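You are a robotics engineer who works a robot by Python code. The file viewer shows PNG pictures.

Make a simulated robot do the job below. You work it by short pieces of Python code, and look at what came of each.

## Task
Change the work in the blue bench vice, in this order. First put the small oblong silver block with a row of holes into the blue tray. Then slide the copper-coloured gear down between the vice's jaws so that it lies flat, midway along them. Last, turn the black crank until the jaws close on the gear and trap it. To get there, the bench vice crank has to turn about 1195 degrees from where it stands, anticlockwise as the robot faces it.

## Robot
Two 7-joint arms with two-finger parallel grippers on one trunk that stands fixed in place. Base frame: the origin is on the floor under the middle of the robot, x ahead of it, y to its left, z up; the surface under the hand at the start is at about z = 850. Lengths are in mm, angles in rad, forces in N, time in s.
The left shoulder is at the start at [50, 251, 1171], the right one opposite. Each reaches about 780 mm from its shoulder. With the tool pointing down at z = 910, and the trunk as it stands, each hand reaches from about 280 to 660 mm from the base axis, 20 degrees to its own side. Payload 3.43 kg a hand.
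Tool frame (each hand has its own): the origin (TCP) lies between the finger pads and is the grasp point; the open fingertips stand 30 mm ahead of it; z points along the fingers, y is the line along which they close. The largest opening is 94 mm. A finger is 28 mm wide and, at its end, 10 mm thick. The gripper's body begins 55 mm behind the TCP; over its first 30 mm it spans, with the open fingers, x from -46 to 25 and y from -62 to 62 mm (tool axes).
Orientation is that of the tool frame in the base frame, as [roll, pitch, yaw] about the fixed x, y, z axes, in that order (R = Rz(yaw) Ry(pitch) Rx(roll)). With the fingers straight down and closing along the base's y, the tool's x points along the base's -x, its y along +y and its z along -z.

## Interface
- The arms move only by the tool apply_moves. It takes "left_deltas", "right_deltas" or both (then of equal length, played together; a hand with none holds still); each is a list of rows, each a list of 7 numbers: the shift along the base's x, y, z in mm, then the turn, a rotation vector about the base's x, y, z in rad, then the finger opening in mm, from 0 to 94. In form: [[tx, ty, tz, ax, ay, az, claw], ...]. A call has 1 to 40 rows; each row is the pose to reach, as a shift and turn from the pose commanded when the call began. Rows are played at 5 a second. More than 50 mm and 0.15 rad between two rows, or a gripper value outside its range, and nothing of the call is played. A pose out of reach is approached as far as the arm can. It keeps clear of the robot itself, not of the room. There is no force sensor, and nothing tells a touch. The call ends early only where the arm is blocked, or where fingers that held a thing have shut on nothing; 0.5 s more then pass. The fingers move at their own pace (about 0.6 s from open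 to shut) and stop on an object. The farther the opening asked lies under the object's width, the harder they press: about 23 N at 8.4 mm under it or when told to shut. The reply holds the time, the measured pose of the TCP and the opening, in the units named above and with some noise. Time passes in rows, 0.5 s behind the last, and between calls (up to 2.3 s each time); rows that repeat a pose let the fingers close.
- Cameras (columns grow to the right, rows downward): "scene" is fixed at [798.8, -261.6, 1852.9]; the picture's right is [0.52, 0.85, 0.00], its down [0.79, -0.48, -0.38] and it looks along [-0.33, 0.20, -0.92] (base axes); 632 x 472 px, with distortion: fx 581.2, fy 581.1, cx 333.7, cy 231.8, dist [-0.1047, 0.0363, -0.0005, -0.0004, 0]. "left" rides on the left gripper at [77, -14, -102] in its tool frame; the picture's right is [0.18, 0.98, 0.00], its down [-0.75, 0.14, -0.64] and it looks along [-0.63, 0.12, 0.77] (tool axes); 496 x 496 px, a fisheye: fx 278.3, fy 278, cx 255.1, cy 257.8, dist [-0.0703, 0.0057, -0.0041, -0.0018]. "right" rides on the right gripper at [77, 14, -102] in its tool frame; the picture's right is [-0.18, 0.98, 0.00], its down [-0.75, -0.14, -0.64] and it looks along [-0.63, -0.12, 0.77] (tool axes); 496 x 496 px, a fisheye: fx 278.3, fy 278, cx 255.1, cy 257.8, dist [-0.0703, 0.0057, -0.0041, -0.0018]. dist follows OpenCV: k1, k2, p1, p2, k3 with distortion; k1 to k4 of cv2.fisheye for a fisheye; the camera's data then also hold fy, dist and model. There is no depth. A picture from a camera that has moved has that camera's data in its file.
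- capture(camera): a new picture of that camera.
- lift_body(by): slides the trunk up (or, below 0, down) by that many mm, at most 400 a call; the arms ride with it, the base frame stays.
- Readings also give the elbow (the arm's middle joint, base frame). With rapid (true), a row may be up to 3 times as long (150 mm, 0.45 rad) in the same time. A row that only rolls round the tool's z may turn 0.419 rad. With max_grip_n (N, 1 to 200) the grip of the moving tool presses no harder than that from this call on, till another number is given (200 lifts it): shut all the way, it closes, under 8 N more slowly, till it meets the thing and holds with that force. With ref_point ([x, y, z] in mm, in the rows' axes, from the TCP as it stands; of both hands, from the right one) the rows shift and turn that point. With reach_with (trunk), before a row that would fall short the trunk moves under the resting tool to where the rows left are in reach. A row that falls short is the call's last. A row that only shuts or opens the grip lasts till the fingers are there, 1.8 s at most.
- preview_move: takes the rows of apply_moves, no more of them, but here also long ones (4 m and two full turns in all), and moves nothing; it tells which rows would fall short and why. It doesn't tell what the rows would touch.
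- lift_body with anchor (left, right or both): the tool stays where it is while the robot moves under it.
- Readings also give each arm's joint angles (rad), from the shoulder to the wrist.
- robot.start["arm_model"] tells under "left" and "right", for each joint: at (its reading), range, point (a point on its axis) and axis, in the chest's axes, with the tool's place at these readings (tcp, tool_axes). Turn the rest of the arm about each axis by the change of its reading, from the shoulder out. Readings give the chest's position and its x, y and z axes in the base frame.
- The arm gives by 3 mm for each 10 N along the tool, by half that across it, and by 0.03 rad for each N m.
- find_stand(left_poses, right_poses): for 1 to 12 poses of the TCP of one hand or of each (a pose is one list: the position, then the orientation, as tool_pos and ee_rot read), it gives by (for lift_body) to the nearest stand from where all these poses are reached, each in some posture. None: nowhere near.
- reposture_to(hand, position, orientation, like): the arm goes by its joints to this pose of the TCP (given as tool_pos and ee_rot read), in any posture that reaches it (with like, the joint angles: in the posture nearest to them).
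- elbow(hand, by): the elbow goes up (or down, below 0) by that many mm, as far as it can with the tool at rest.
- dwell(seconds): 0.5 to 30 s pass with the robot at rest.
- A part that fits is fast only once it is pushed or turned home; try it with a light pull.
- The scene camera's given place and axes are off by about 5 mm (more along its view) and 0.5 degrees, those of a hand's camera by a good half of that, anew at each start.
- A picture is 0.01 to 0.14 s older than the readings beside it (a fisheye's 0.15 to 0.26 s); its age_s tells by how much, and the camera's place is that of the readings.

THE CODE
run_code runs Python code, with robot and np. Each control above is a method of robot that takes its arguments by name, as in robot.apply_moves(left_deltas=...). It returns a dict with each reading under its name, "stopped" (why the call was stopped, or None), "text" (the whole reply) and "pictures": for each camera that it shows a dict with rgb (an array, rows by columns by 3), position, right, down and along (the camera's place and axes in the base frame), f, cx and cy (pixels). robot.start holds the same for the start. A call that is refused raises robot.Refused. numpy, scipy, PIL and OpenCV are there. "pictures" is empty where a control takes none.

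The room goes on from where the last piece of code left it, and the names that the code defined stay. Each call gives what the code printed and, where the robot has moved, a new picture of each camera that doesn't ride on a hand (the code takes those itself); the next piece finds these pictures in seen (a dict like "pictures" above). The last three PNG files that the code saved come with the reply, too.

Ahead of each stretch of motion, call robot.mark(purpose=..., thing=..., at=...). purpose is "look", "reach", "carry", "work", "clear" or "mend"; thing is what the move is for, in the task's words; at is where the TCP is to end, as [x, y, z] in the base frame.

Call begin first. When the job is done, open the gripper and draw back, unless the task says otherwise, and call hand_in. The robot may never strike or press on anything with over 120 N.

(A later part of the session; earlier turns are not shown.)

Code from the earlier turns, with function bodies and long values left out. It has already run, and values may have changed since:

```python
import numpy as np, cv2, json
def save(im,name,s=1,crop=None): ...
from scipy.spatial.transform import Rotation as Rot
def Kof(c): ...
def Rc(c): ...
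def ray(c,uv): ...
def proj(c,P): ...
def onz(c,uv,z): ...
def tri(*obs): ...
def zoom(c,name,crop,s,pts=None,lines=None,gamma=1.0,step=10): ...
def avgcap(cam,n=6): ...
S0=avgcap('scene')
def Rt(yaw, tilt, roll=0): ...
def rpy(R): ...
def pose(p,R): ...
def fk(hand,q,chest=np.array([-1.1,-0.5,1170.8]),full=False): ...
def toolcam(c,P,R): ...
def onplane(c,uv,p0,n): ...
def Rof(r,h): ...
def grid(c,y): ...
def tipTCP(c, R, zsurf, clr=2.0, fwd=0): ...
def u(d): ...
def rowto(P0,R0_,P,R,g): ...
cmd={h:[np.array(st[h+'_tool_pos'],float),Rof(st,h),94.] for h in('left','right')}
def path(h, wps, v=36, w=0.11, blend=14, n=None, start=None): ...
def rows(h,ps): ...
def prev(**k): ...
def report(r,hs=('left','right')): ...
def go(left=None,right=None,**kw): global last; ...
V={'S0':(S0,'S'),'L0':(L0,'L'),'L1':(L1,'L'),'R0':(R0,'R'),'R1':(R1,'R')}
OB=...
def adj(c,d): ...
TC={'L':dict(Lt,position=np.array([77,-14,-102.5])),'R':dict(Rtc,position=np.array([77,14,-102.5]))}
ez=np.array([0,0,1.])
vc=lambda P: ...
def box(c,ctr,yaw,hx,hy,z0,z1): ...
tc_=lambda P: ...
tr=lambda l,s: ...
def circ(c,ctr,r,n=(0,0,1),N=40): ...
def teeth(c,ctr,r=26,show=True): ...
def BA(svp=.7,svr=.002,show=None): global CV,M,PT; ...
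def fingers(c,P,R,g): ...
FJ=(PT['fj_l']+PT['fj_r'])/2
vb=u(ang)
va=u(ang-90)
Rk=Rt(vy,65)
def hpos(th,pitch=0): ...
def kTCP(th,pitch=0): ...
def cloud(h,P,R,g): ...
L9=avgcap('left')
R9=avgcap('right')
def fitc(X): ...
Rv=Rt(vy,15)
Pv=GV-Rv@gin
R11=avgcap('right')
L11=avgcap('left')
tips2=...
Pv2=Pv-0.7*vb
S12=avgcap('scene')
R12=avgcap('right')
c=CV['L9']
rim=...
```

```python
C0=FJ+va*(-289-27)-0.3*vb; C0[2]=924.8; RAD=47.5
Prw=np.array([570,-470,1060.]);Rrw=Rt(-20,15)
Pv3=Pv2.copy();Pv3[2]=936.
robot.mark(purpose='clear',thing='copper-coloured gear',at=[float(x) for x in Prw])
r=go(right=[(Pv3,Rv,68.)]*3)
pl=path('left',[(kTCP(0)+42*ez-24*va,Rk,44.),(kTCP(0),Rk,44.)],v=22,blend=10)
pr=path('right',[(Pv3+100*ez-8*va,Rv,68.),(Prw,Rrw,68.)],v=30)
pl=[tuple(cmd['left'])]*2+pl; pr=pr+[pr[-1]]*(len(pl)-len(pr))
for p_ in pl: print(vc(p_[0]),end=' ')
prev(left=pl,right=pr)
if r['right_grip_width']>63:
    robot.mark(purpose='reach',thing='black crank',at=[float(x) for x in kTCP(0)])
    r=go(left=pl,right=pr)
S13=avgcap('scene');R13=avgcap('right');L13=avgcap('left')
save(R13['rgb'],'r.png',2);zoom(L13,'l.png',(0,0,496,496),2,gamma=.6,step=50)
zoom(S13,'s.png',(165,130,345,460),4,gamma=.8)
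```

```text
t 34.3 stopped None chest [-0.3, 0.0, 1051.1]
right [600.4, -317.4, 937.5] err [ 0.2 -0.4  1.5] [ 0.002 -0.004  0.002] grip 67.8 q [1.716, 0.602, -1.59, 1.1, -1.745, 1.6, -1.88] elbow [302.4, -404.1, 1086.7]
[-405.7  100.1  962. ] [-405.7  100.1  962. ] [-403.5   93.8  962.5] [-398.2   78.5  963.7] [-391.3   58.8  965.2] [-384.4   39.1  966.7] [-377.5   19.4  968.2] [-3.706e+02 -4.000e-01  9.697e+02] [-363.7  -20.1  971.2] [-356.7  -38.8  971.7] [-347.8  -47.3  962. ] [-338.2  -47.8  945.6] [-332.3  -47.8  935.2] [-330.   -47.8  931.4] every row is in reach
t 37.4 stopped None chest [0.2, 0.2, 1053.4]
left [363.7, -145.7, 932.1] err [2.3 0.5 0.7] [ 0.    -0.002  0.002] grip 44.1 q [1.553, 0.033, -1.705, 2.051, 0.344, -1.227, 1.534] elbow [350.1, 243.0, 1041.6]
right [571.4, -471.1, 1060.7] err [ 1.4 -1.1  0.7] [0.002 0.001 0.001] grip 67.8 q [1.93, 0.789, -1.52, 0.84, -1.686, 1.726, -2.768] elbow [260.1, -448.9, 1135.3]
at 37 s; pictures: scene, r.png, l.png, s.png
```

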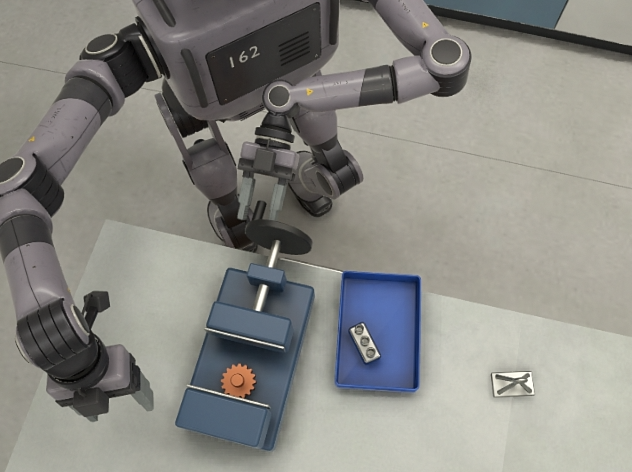

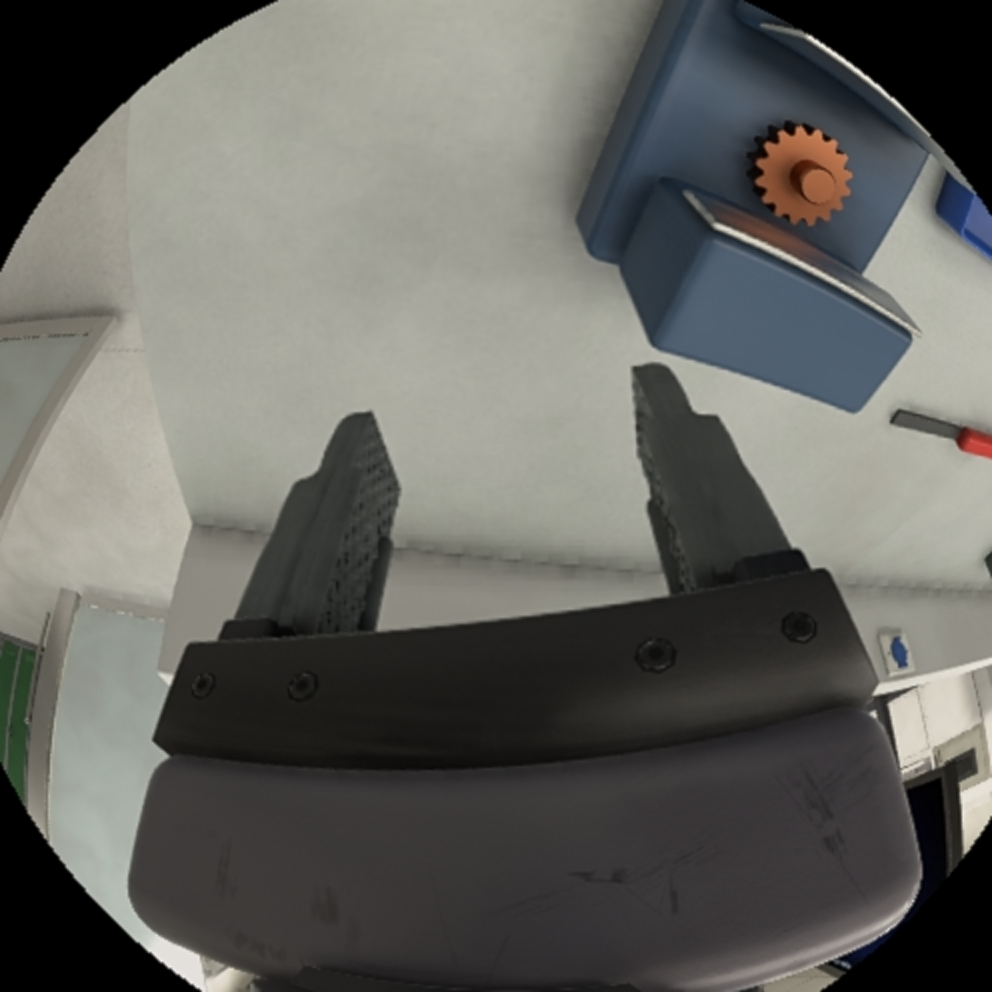

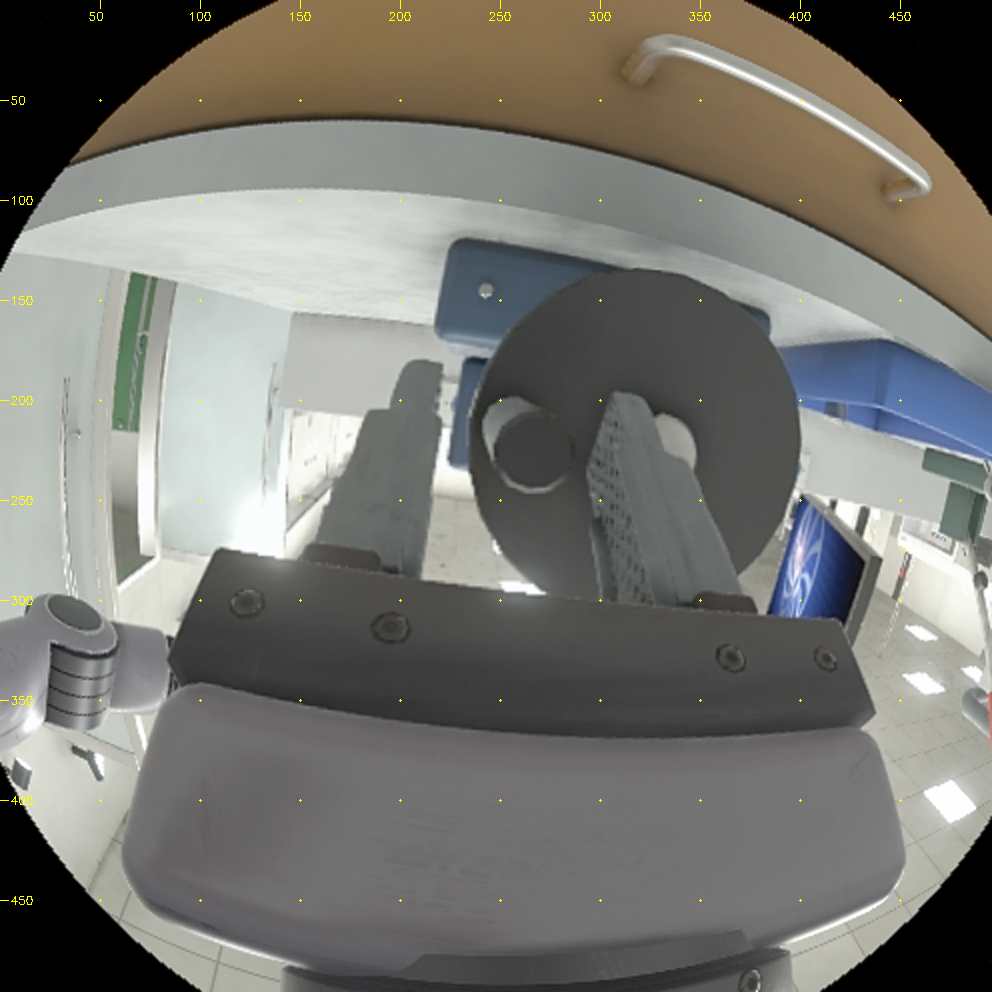

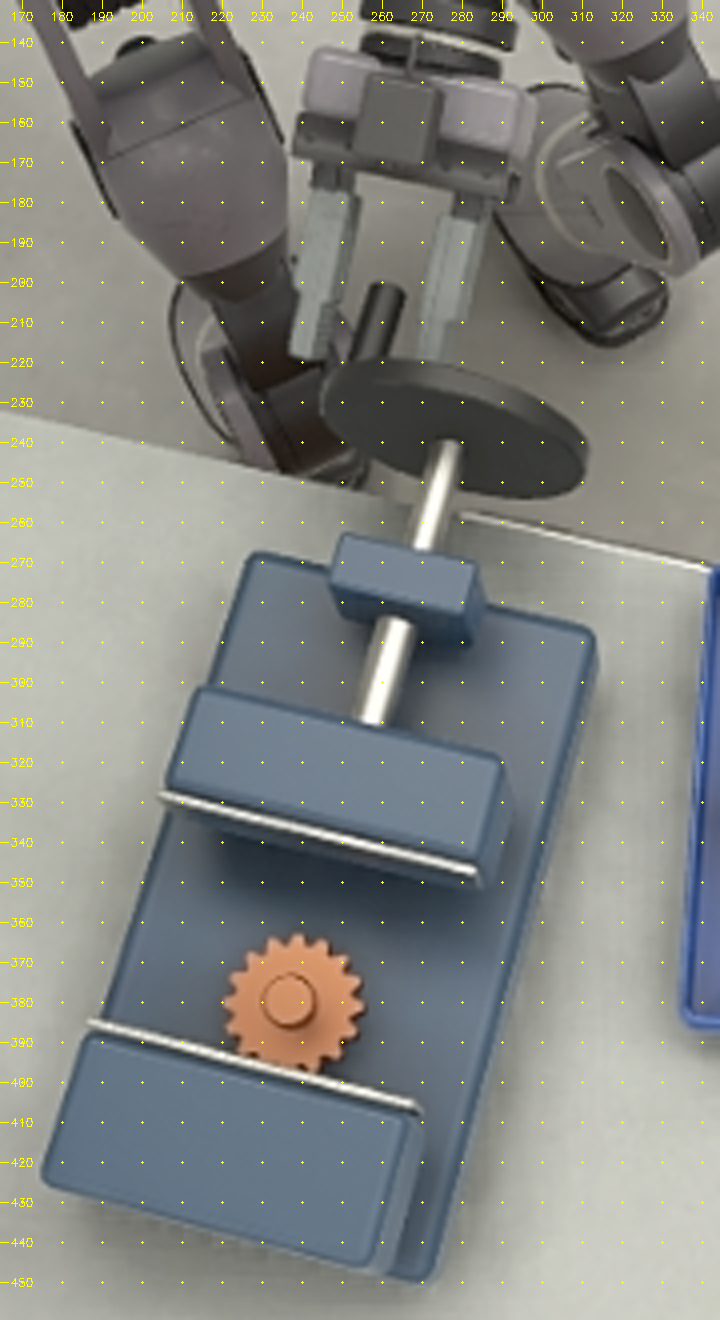

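```python
print('gear hub',tri((CV['S0'],(236.5,379.3)),(adj(R13,M['R']),(409.5,92))), vc(tri((CV['S0'],(236.5,379.3)),(adj(R13,M['R']),(409.5,92)))[0]))
c=adj(L13,M['L'])
def axp(a_,adv=0): 
    P=C0+va*(a_+316+adv); return P
def hcirc(c,th,adv=0): return [circ(c,hpos(th)+va*(-23+adv),8,va),circ(c,hpos(th)+va*(27+adv),8,va),circ(c,axp(-289,adv),58.7,va),circ(c,axp(-294.5,adv),12,va)]
zoom(L13,'l.png',(190,120,410,310),6,gamma=.5,lines=hcirc(c,0))
def tcp_from_cam(c,h):
    k='L' if h=='left' else 'R'; R=Rc(c)@np.linalg.inv(Rc(TC[k])); return c['position']-R@TC[k]['position']
print(vc(tcp_from_cam(L13,'left')),vc(np.array(last['left_tool_pos'])),vc(kTCP(0)))
def gap(S):
    out=[]
    g=S['rgb'].astype(np.float32).mean(2)
    aa=np.arange(-100,10,.25)
    prof=np.zeros(len(aa))
    for b_ in np.arange(-55,56,5):
        uv=proj(CV['S0'],[FJ+a_*va+b_*vb for a_ in aa]).astype(np.float32); prof+=cv2.remap(g,uv[None,:,0],uv[None,:,1],cv2.INTER_CUBIC)[0]
    i=np.argmax(np.where(aa<-30,prof,0));j=np.argmax(np.where(aa>-10,prof,0)); return aa[i],aa[j],aa[j]-aa[i]
print(gap(S0),gap(S13))
```

```text
gear hub (array([ 605.3, -324. ,  923.1]), [0.0, 0.0]) [-31.7  -2.1 923.1]
[-327.9  -46.3  932.4] [-328.8  -45.9  932.1] [-330.   -47.8  931.4]
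(np.float64(-90.75), np.float64(-1.0), np.float64(89.75)) (np.float64(-90.75), np.float64(-1.0), np.float64(89.75))
at 37 s; pictures: l.png
```

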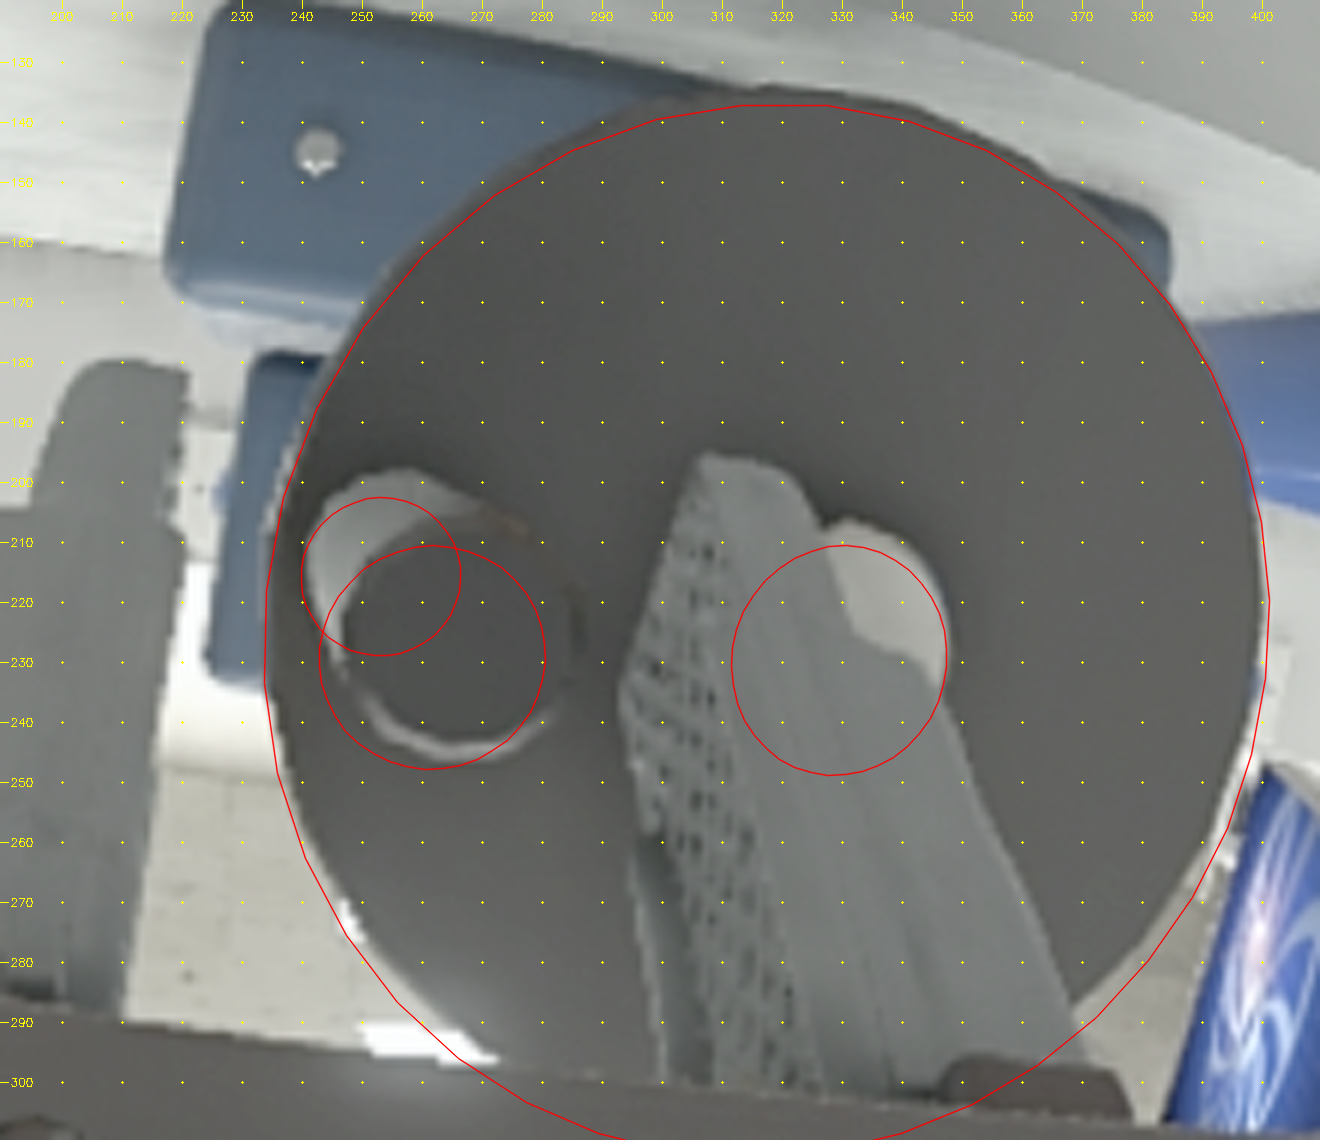

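```python
RAD=47.2; C0=C0-0.3*vb
def arc(t0,t1,step=20,e0=2.0,e1=2.5):
    n=int(np.ceil((t1-t0)/step+(e0+e1)/2-.3)); wt=np.minimum(1,np.minimum((np.arange(n)+.7)/e0,(n-np.arange(n)-.3)/e1))
    return t0+np.cumsum(wt)/wt.sum()*(t1-t0)
r=go(left=[(cmd['left'][0],Rk,0.)])
L14=avgcap('left',3)
print(vc(np.array(r['left_tool_pos'])))
if 11<r['left_grip_width']<20:
    ths=arc(0,180,18); print(ths.round())
    robot.mark(purpose='work',thing='black crank',at=[float(x) for x in kTCP(180,4)])
    r=go(left=[(kTCP(t,4),Rk,0.) for t in ths])
S15=avgcap('scene');L15=avgcap('left')
print(vc(np.array(r['left_tool_pos'])),vc(cmd['left'][0]),gap(S15))
a=np.concatenate([L14['rgb'][110:320,110:410],L15['rgb'][110:320,110:410]],0)
zoom(a,'l.png',(0,0,300,420),3,gamma=.5,step=50)
a=np.concatenate([S13['rgb'][130:460,165:345],S15['rgb'][130:460,165:345]],1)
zoom(a,'s.png',(0,0,360,330),4,gamma=.8,step=20)
```

```text
t 38.2 stopped None chest [0.2, 0.2, 1053.4]
left [363.6, -145.7, 932.0] err [2.2 0.5 0.6] [ 0.001 -0.001  0.001] grip 22.2 q [1.553, 0.033, -1.705, 2.051, 0.346, -1.227, 1.534] elbow [350.1, 243.0, 1041.6]
[-328.9  -45.9  932. ]
[-328.9  -45.9  932. ] [-330.   -47.8  931.4] (np.float64(-90.75), np.float64(-1.0), np.float64(89.75))
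at 38 s; pictures: scene, l.png, s.png
```

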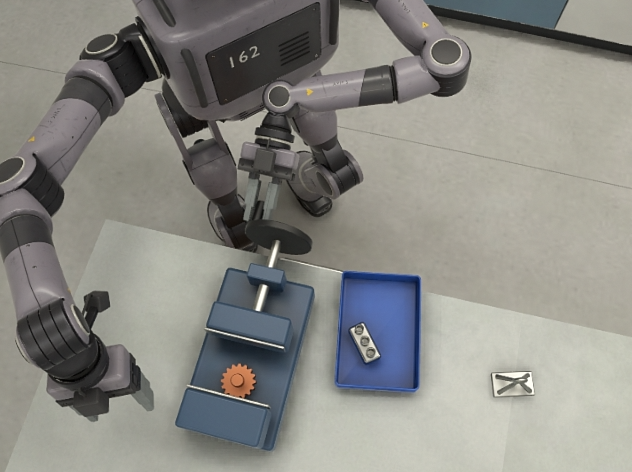

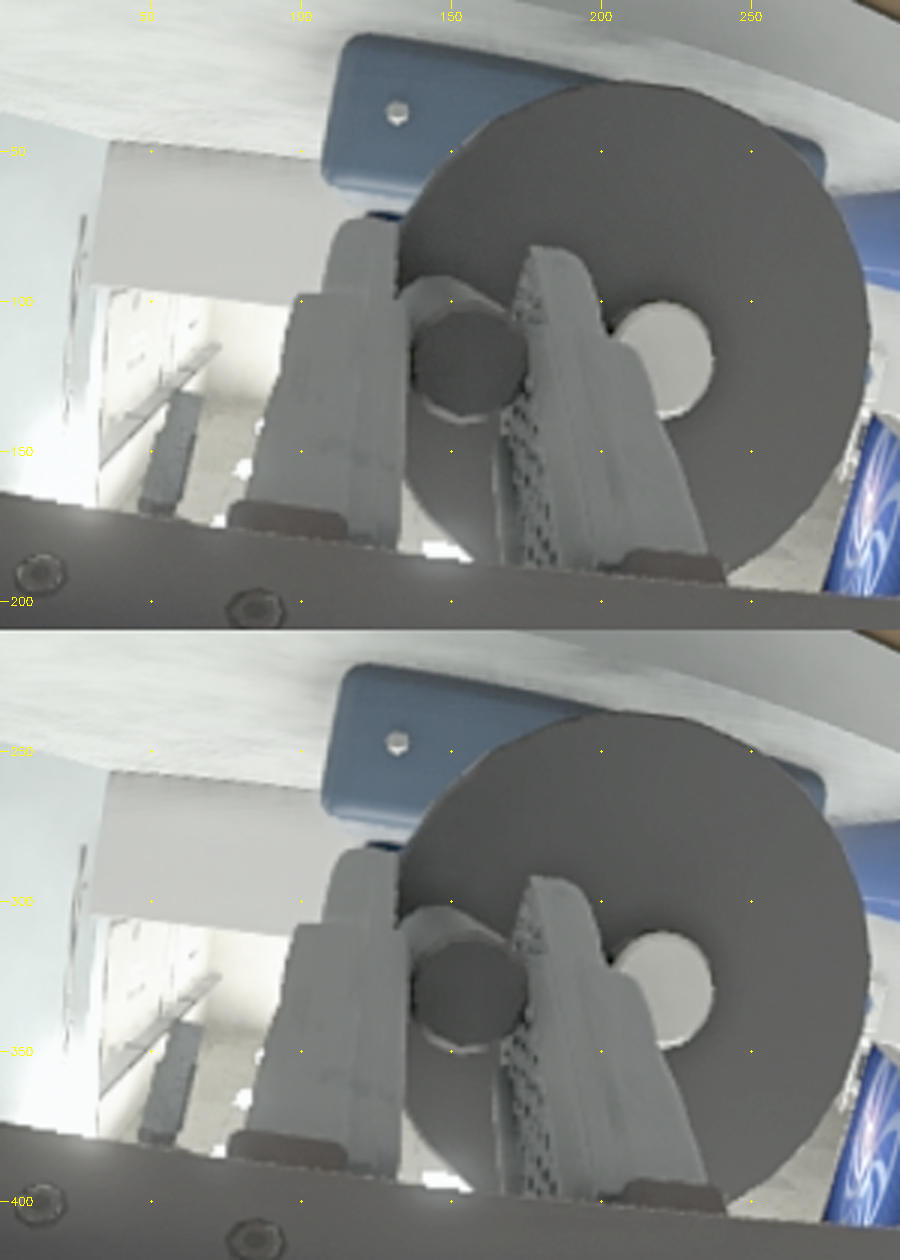

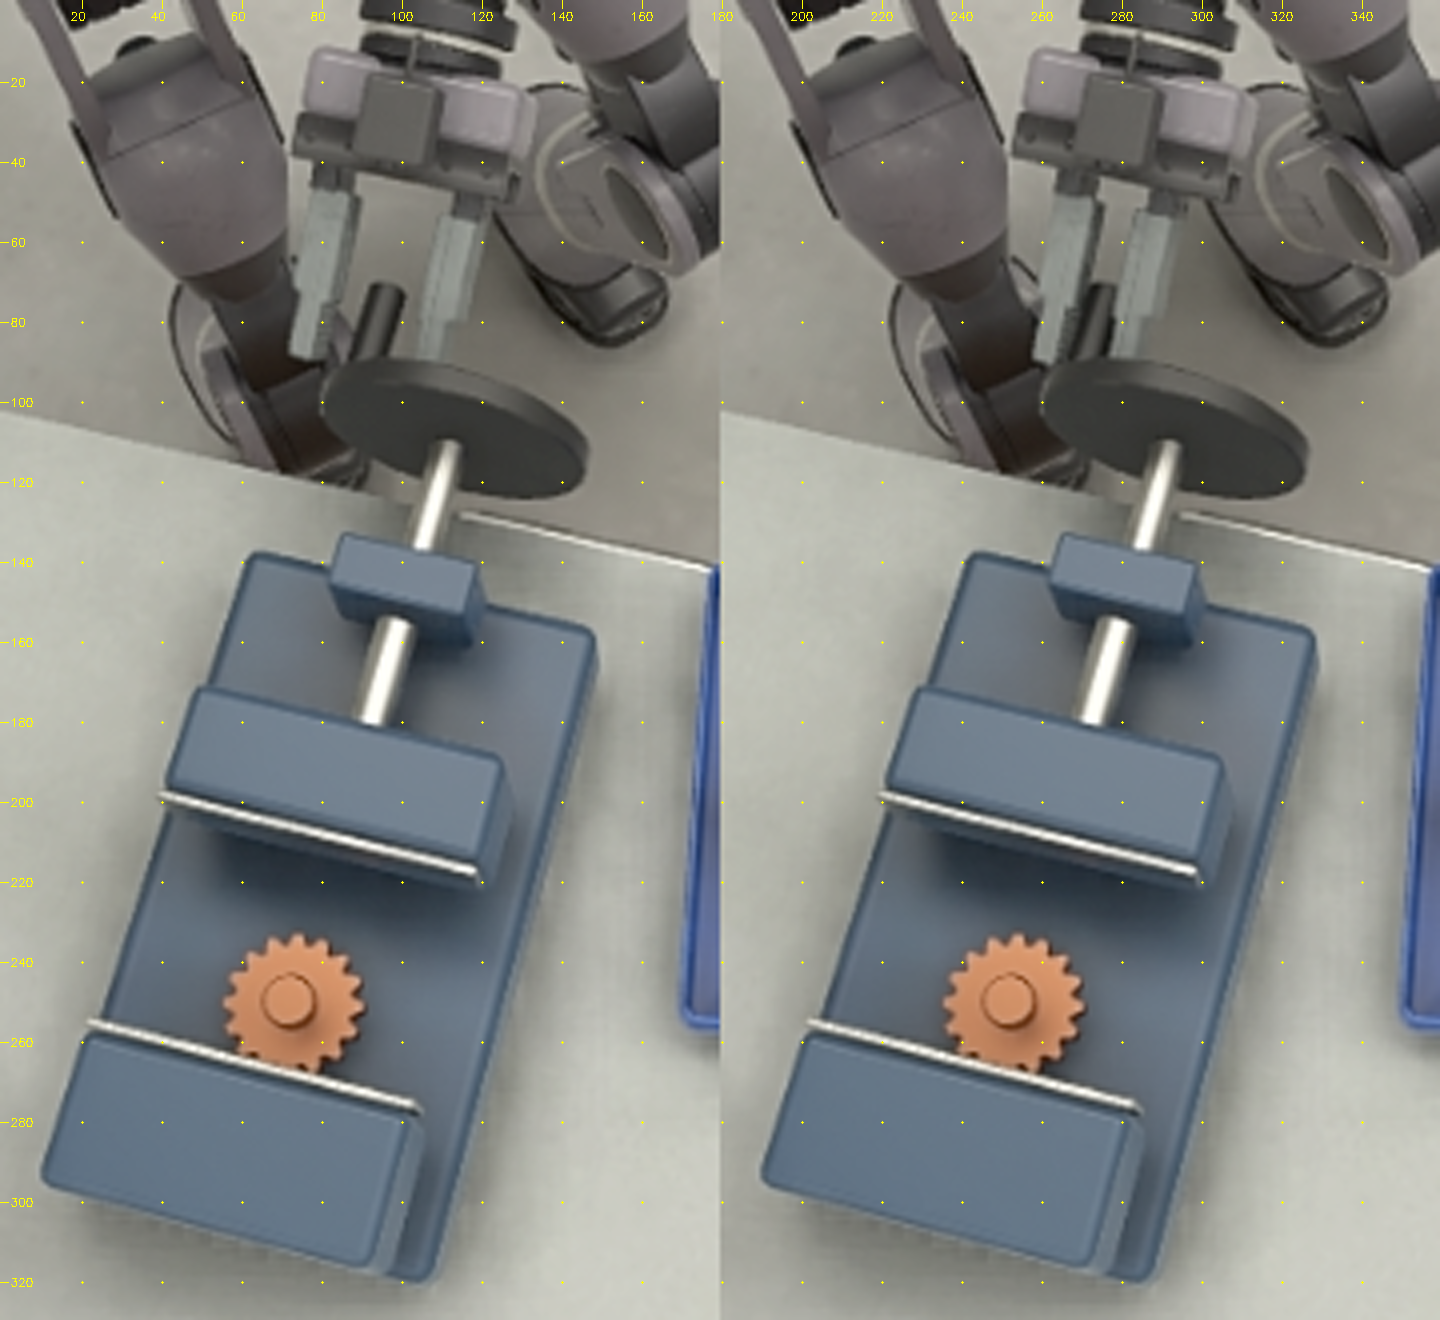

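```python
L16=avgcap('left',4);S16=avgcap('scene',3)
a=np.concatenate([L14['rgb'][160:290,190:350],L16['rgb'][160:290,190:350]],0)
zoom(a,'l.png',(0,0,160,260),5,gamma=.5,step=20)
print(vc(tcp_from_cam(L14,'left')),vc(tcp_from_cam(L16,'left')))
```

```text
[-328.   -46.4  932.4] [-328.   -46.4  932.4]
at 38 s; pictures: l.png
```

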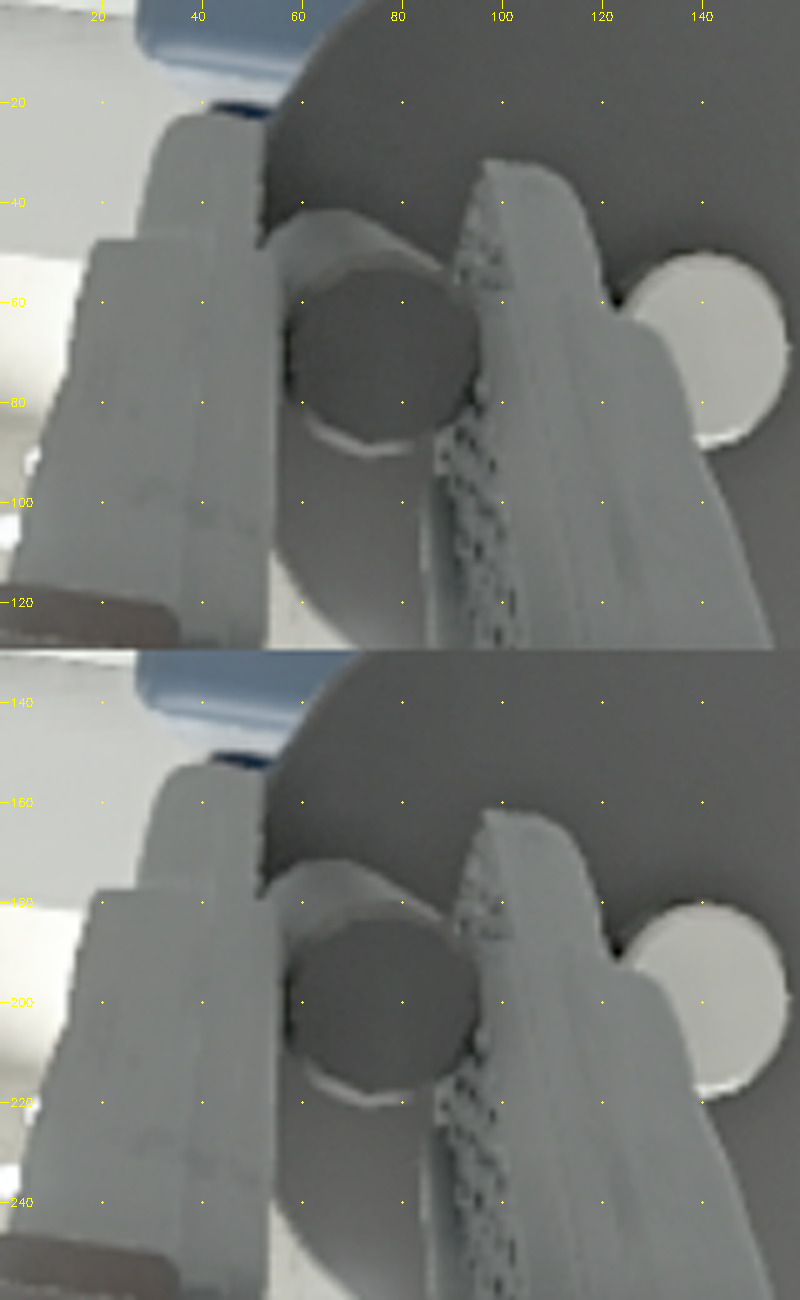

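```python
ths=arc(0,180,18); print(ths.round())
robot.mark(purpose='work',thing='black crank',at=[float(x) for x in kTCP(180,4)])
r=go(left=[(kTCP(t,4),Rk,0.) for t in ths])
S17=avgcap('scene');L17=avgcap('left')
print(vc(np.array(r['left_tool_pos'])),vc(tcp_from_cam(L17,'left')),vc(cmd['left'][0]),gap(S17))
a=np.concatenate([L14['rgb'][110:320,90:410],L17['rgb'][110:320,90:410]],0)
zoom(a,'l.png',(0,0,320,420),3,gamma=.5,step=50)
a=np.concatenate([S15['rgb'][130:460,165:345],S17['rgb'][130:460,165:345]],1)
zoom(a,'s.png',(0,0,360,330),4,gamma=.8,step=20)
```

```text
[  6.  21.  39.  57.  74.  92. 110. 128. 145. 163. 175. 180.]
t 41.1 stopped None chest [-1.8, -0.0, 1051.5]
left [430.1, -81.5, 937.1] err [ 0.7 -0.9  5.7] [-0.01  -0.008 -0.003] grip 17.4 q [1.557, 0.323, -1.688, 2.068, 0.377, -0.977, 1.398] elbow [339.8, 326.2, 1046.2]
[-326.9   46.5  937.1] [-327.3   45.9  936. ] [-328.    46.6  931.4] (np.float64(-84.5), np.float64(-1.0), np.float64(83.5))
at 41 s; pictures: scene, l.png, s.png
```

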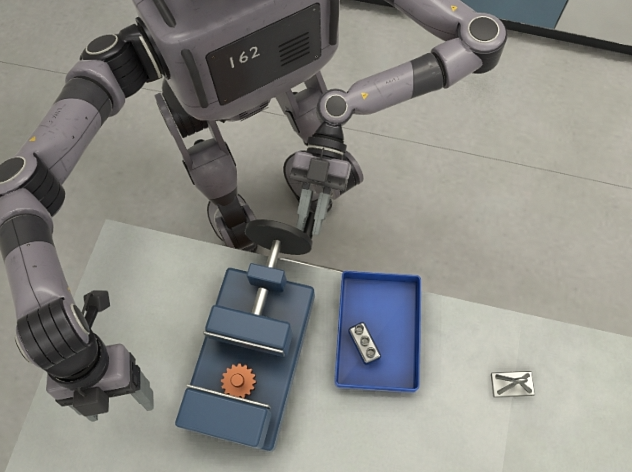

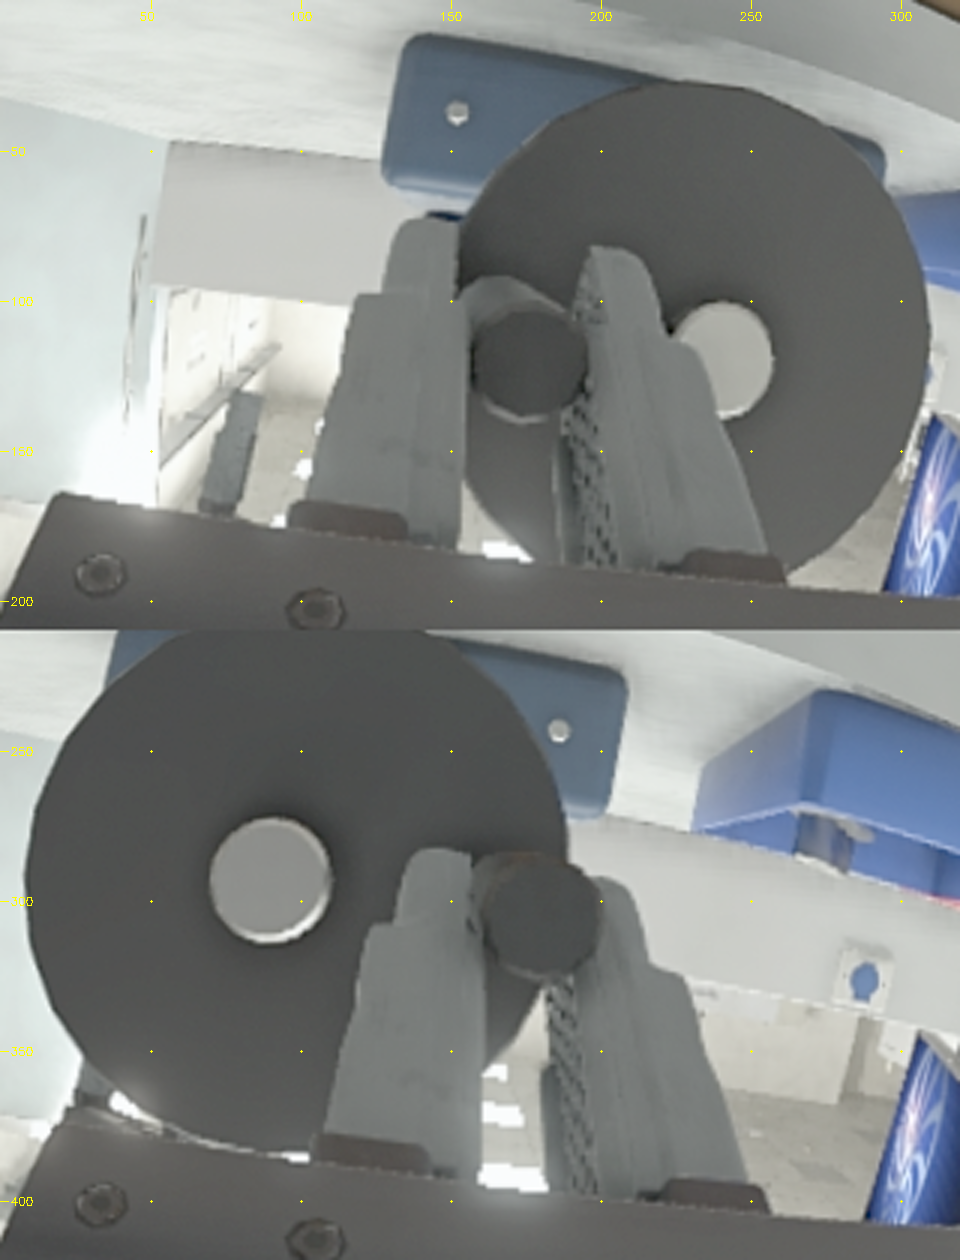

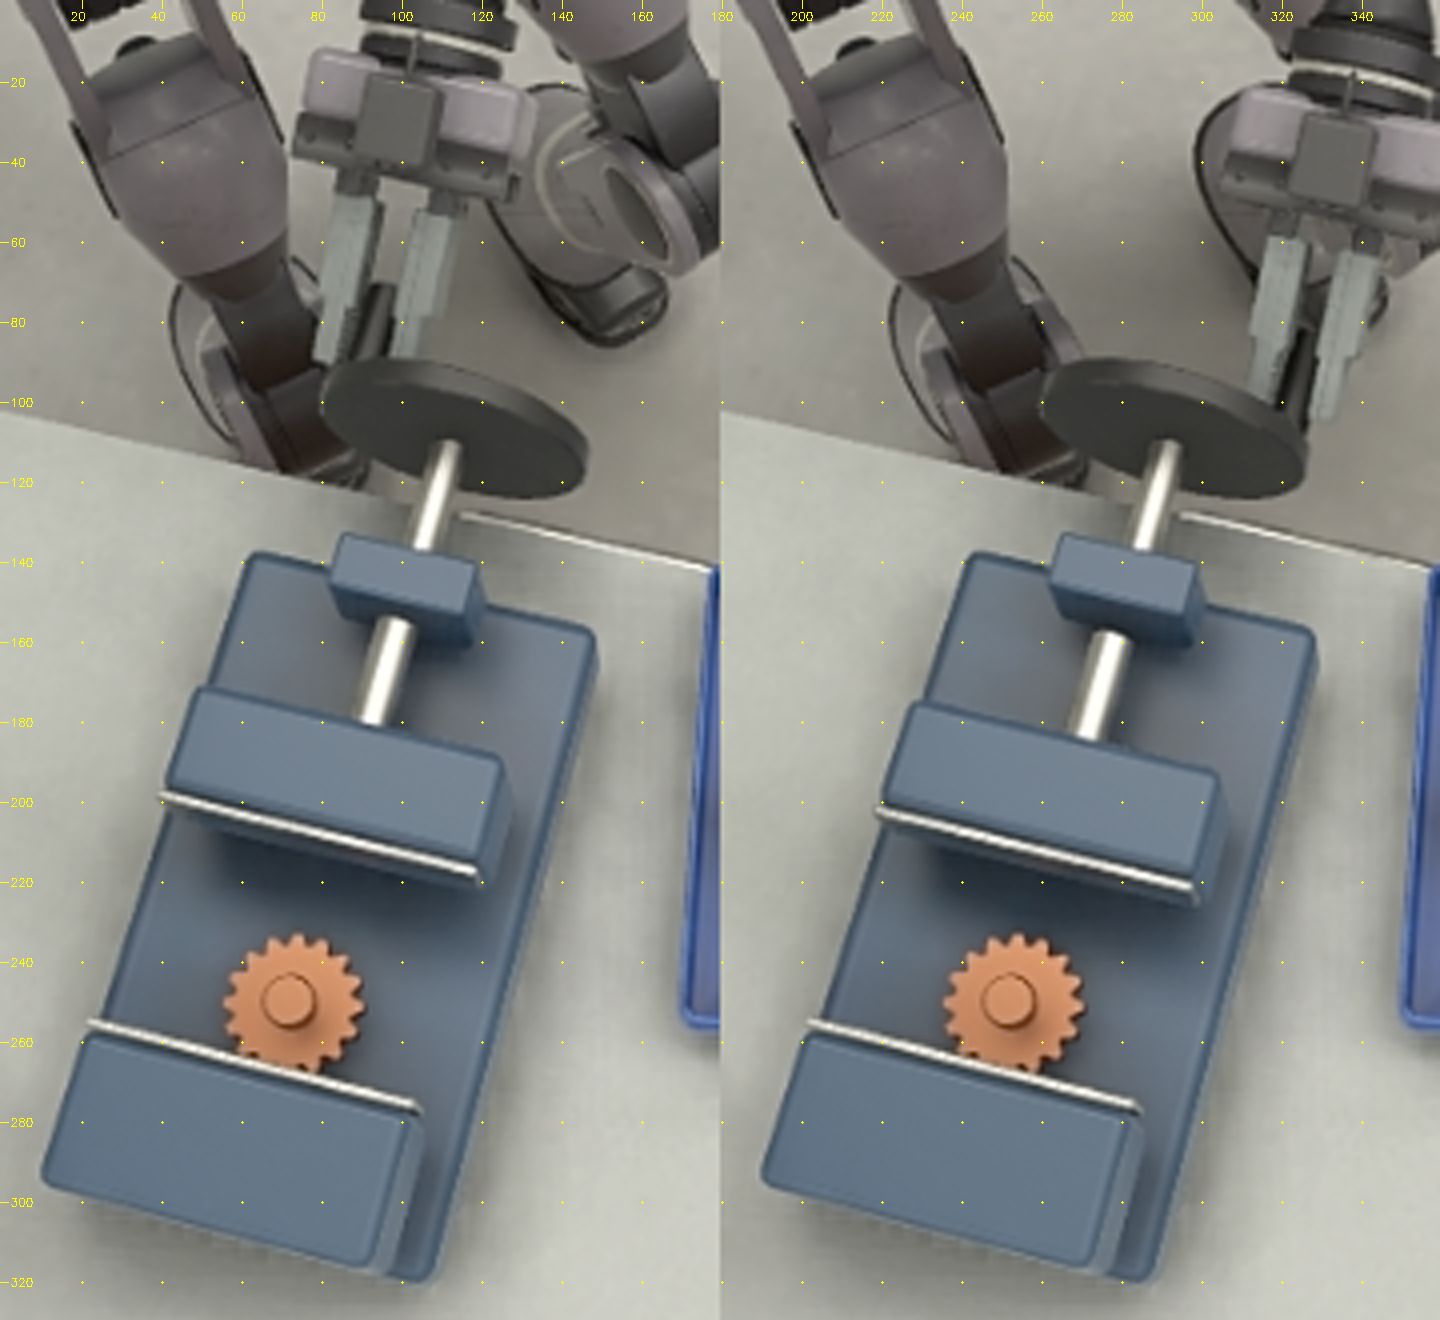

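```python
c=adj(L17,M['L']); c14=adj(L14,M['L'])
def crank_state(c,hend,hub):
    a=vc(onplane(c,hend,FJ-339*va,va)); b=vc(onplane(c,hub,FJ-294.5*va,va)); d=a-b
    return a,b,np.hypot(d[1],d[2]).round(1),np.degrees(np.arctan2(d[2],-d[1])).round(1)
print(crank_state(c14,(266.3,230.5),(329.8,229.5)))
print(crank_state(c,(269.5,204.7),(179.7,192.5)))
import itertools
def sim(mu,Ft,eb,ez_,dR,wc,d0,d2,p2,turns=2.0,rate=100,e0=-4,keep=False):
    Rr_=46.5+dR; r_=8.6;k=6.;kc=25.;cc=.1;dt=.001
    th=np.full_like(mu,np.pi); bh=Rr_+0*mu; zh=0*mu-e0; w=0*mu+2*r_; fR=0*mu;fL=0*mu
    emax=-99+0*mu;emin=99+0*mu;Fm=0*mu;wm=0*mu;tr_=[]
    for i in range(int(turns*360/rate/dt)):
        tc=np.pi+np.radians(rate)*i*dt; rc=46.5+d0+d2*np.cos(2*(tc-p2))
        cb=-rc*np.cos(tc)+eb;cz=rc*np.sin(tc)+ez_
        s_,c_=np.sin(th),np.cos(th);Hb=-Rr_*c_;Hz=Rr_*s_
        NR=kc*np.maximum(0,bh-w/2-Hb+r_);NL=kc*np.maximum(0,Hb+r_-bh-w/2)
        fR=np.clip(fR,-mu*NR,mu*NR);fL=np.clip(fL,-mu*NL,mu*NL)
        Fb=NR-NL;Fz=fR+fL;T=Fb*s_+Fz*c_+(fR-fL)*r_/Rr_
        dth=np.sign(T)*np.maximum(0,np.abs(T)-Ft)/.06/Rr_*dt
        db=(k*(cb-bh)-Fb)/cc*dt+(Rr_*np.sin(tc)*np.radians(rate)*dt);dz=(k*(cz-zh)-Fz)/cc*dt+(Rr_*np.cos(tc)*np.radians(rate)*dt)
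        w=w+((NR+NL)/2-np.minimum(23,2.74*(w-wc)))/cc*dt
        v=Rr_*c_*dth-dz; fR=fR-kc*(v+r_*dth);fL=fL-kc*(v-r_*dth)
        th=th+dth;bh=bh+db;zh=zh+dz
        e=Hz-zh;emax=np.maximum(emax,e);emin=np.minimum(emin,e);Fm=np.maximum(Fm,np.hypot(Fb,Fz));wm=np.maximum(wm,w)
        if keep and i%150==0: tr_.append((np.degrees(tc),np.degrees(th-tc)[0],e[0],np.hypot(Fb,Fz)[0],w[0]))
    return (np.array(tr_) if keep else (np.maximum(emax,-emin),Fm,wm))
U=list(itertools.product((.7,1.1,1.7),(1,8),((0,0,0),(1.5,0,0),(0,2,0))))
D=list(itertools.product((0,13,15),(0,1.5,3),[(0,0)]+[(a,b) for a in(2,4) for b in range(0,180,30)]))
A=np.array([(m,f,*e,wc,d0,d2,np.radians(p2)) for (wc,d0,(d2,p2)) in D for (m,f,e) in U],float).T
E,Fm,Wm=[x.reshape(len(D),len(U)) for x in sim(*A,turns=1.5)]
sc=E.max(1)/15+Fm.max(1)/80
for i in list(np.argsort(sc)[:14])+[i for i,d in enumerate(D) if d[2]==(0,0)]: print(D[i],E[i].max().round(1),E[i].mean().round(1),Fm[i].max().round(),Fm[i].mean().round(),Wm[i].max().round(1))
```

```text
(array([-339. ,  -45.9,  925. ]), array([-2.945e+02, -5.000e-01,  9.245e+02]), np.float64(45.4), np.float64(0.6))
(array([-339. ,   45.7,  917.4]), array([-2.945e+02, -5.000e-01,  9.207e+02]), np.float64(46.3), np.float64(-175.9))
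(0, 1.5, (4, 120)) 12.6 9.9 60.0 47.0 17.0
(13, 3, (4, 90)) 15.0 13.0 47.0 37.0 19.4
(0, 3, (4, 90)) 15.0 13.3 50.0 42.0 17.0
(13, 0, (4, 120)) 12.9 10.9 72.0 58.0 26.4
(0, 1.5, (4, 90)) 15.5 13.9 60.0 53.0 17.0
(0, 1.5, (2, 120)) 13.4 11.6 74.0 58.0 19.3
(0, 0, (4, 120)) 13.5 11.4 75.0 63.0 26.0
(13, 0, (4, 0)) 15.0 11.8 70.0 53.0 28.9
(13, 3, (2, 90)) 15.3 12.4 74.0 43.0 19.8
(0, 0, (4, 90)) 16.1 14.6 71.0 64.0 20.9
(0, 1.5, (2, 90)) 15.8 14.3 73.0 64.0 19.1
(13, 1.5, (2, 90)) 15.7 14.0 74.0 59.0 21.8
(13, 1.5, (2, 120)) 17.0 11.1 70.0 50.0 21.4
(0, 3, (2, 90)) 14.9 13.0 82.0 51.0 17.0
(0, 0, (0, 0)) 16.7 15.3 101.0 82.0 44.8
(0, 1.5, (0, 0)) 14.6 13.1 88.0 66.0 25.2
(0, 3, (0, 0)) 18.1 12.0 92.0 56.0 18.1
(13, 0, (0, 0)) 15.9 14.7 111.0 78.0 46.8
(13, 1.5, (0, 0)) 14.8 11.9 85.0 56.0 24.7
(13, 3, (0, 0)) 17.3 13.6 83.0 53.0 20.9
(15, 0, (0, 0)) 82.0 26.2 111.0 84.0 182.5
(15, 1.5, (0, 0)) 85.4 22.2 112.0 63.0 176.0
(15, 3, (0, 0)) 82.9 23.6 95.0 64.0 178.2
at 41 s; pictures: none, as the robot has not moved
```

```python
L18=avgcap('left');S18=avgcap('scene')
print(vc(tcp_from_cam(L17,'left')),vc(tcp_from_cam(L18,'left')),gap(S18))
def Rcam(c,h='left'): 
    k='L' if h=='left' else 'R'; U_,_,W_=np.linalg.svd(Rc(c)@np.linalg.inv(Rc(TC[k]))); return U_@W_
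for L_ in(L16,L17,L18):
    rv=Rot.from_matrix(Rcam(L_)@Rk.T).as_rotvec(); print(np.round([rv@va,rv@vb,rv[2]],4))
zoom(L18,'l.png',(90,100,340,300),5,gamma=.5,lines=hcirc(adj(L18,M['L']),185))
tr_=sim(*np.array([[1.1,4,0,0,0,13,3,4,np.radians(90)]]).T,keep=True,turns=1.2); print(tr_.round(1))
```

```text
[-327.3   45.9  936. ] [-327.3   45.9  936. ] (np.float64(-84.5), np.float64(-1.0), np.float64(83.5))
[ 0.0032 -0.0005  0.0013]
[-0.0002 -0.0117 -0.0021]
[-0.0002 -0.0117 -0.0021]
[[ 1.80e+02  0.00e+00 -3.70e+00  0.00e+00  1.71e+01]
 [ 1.95e+02 -4.00e-01 -1.20e+00  9.60e+00  1.64e+01]
 [ 2.10e+02 -2.70e+00  8.00e-01  1.03e+01  1.64e+01]
 [ 2.25e+02 -4.30e+00  2.80e+00  1.11e+01  1.64e+01]
 [ 2.40e+02 -5.10e+00  4.90e+00  1.04e+01  1.64e+01]
 [ 2.55e+02 -4.80e+00  7.00e+00  1.11e+01  1.64e+01]
 [ 2.70e+02 -3.30e+00  9.00e+00  1.91e+01  1.64e+01]
 [ 2.85e+02 -6.00e-01  8.30e+00  1.62e+01  1.64e+01]
 [ 3.00e+02  1.10e+00  6.70e+00  1.36e+01  1.64e+01]
 [ 3.15e+02  1.30e+00  4.60e+00  1.24e+01  1.64e+01]
 [ 3.30e+02  2.00e-01  2.40e+00  1.13e+01  1.64e+01]
 [ 3.45e+02 -1.60e+00  3.00e-01  1.05e+01  1.64e+01]
 [ 3.60e+02 -3.90e+00 -1.70e+00  1.08e+01  1.64e+01]
 [ 3.75e+02 -6.20e+00 -3.60e+00  1.17e+01  1.64e+01]
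 [ 3.90e+02 -8.10e+00 -5.60e+00  1.29e+01  1.64e+01]
 [ 4.05e+02 -9.10e+00 -7.50e+00  1.56e+01  1.64e+01]
 [ 4.20e+02 -9.20e+00 -9.50e+00  2.12e+01  1.65e+01]
 [ 4.35e+02 -8.30e+00 -1.14e+01  3.04e+01  1.71e+01]
 [ 4.50e+02 -3.90e+00 -1.02e+01  2.34e+01  1.64e+01]
 [ 4.65e+02 -6.00e-01 -8.30e+00  1.62e+01  1.64e+01]
 [ 4.80e+02  1.10e+00 -6.70e+00  1.36e+01  1.64e+01]
 [ 4.95e+02  1.30e+00 -4.60e+00  1.24e+01  1.64e+01]
 [ 5.10e+02  2.00e-01 -2.40e+00  1.13e+01  1.64e+01]
 [ 5.25e+02 -1.60e+00 -3.00e-01  1.05e+01  1.64e+01]
 [ 5.40e+02 -3.90e+00  1.70e+00  1.08e+01  1.64e+01]
 [ 5.55e+02 -6.20e+00  3.60e+00  1.17e+01  1.64e+01]
 [ 5.70e+02 -8.10e+00  5.60e+00  1.29e+01  1.64e+01]
 [ 5.85e+02 -9.10e+00  7.50e+00  1.56e+01  1.64e+01]
 [ 6.00e+02 -9.20e+00  9.50e+00  2.12e+01  1.65e+01]]
at 41 s; pictures: l.png
```

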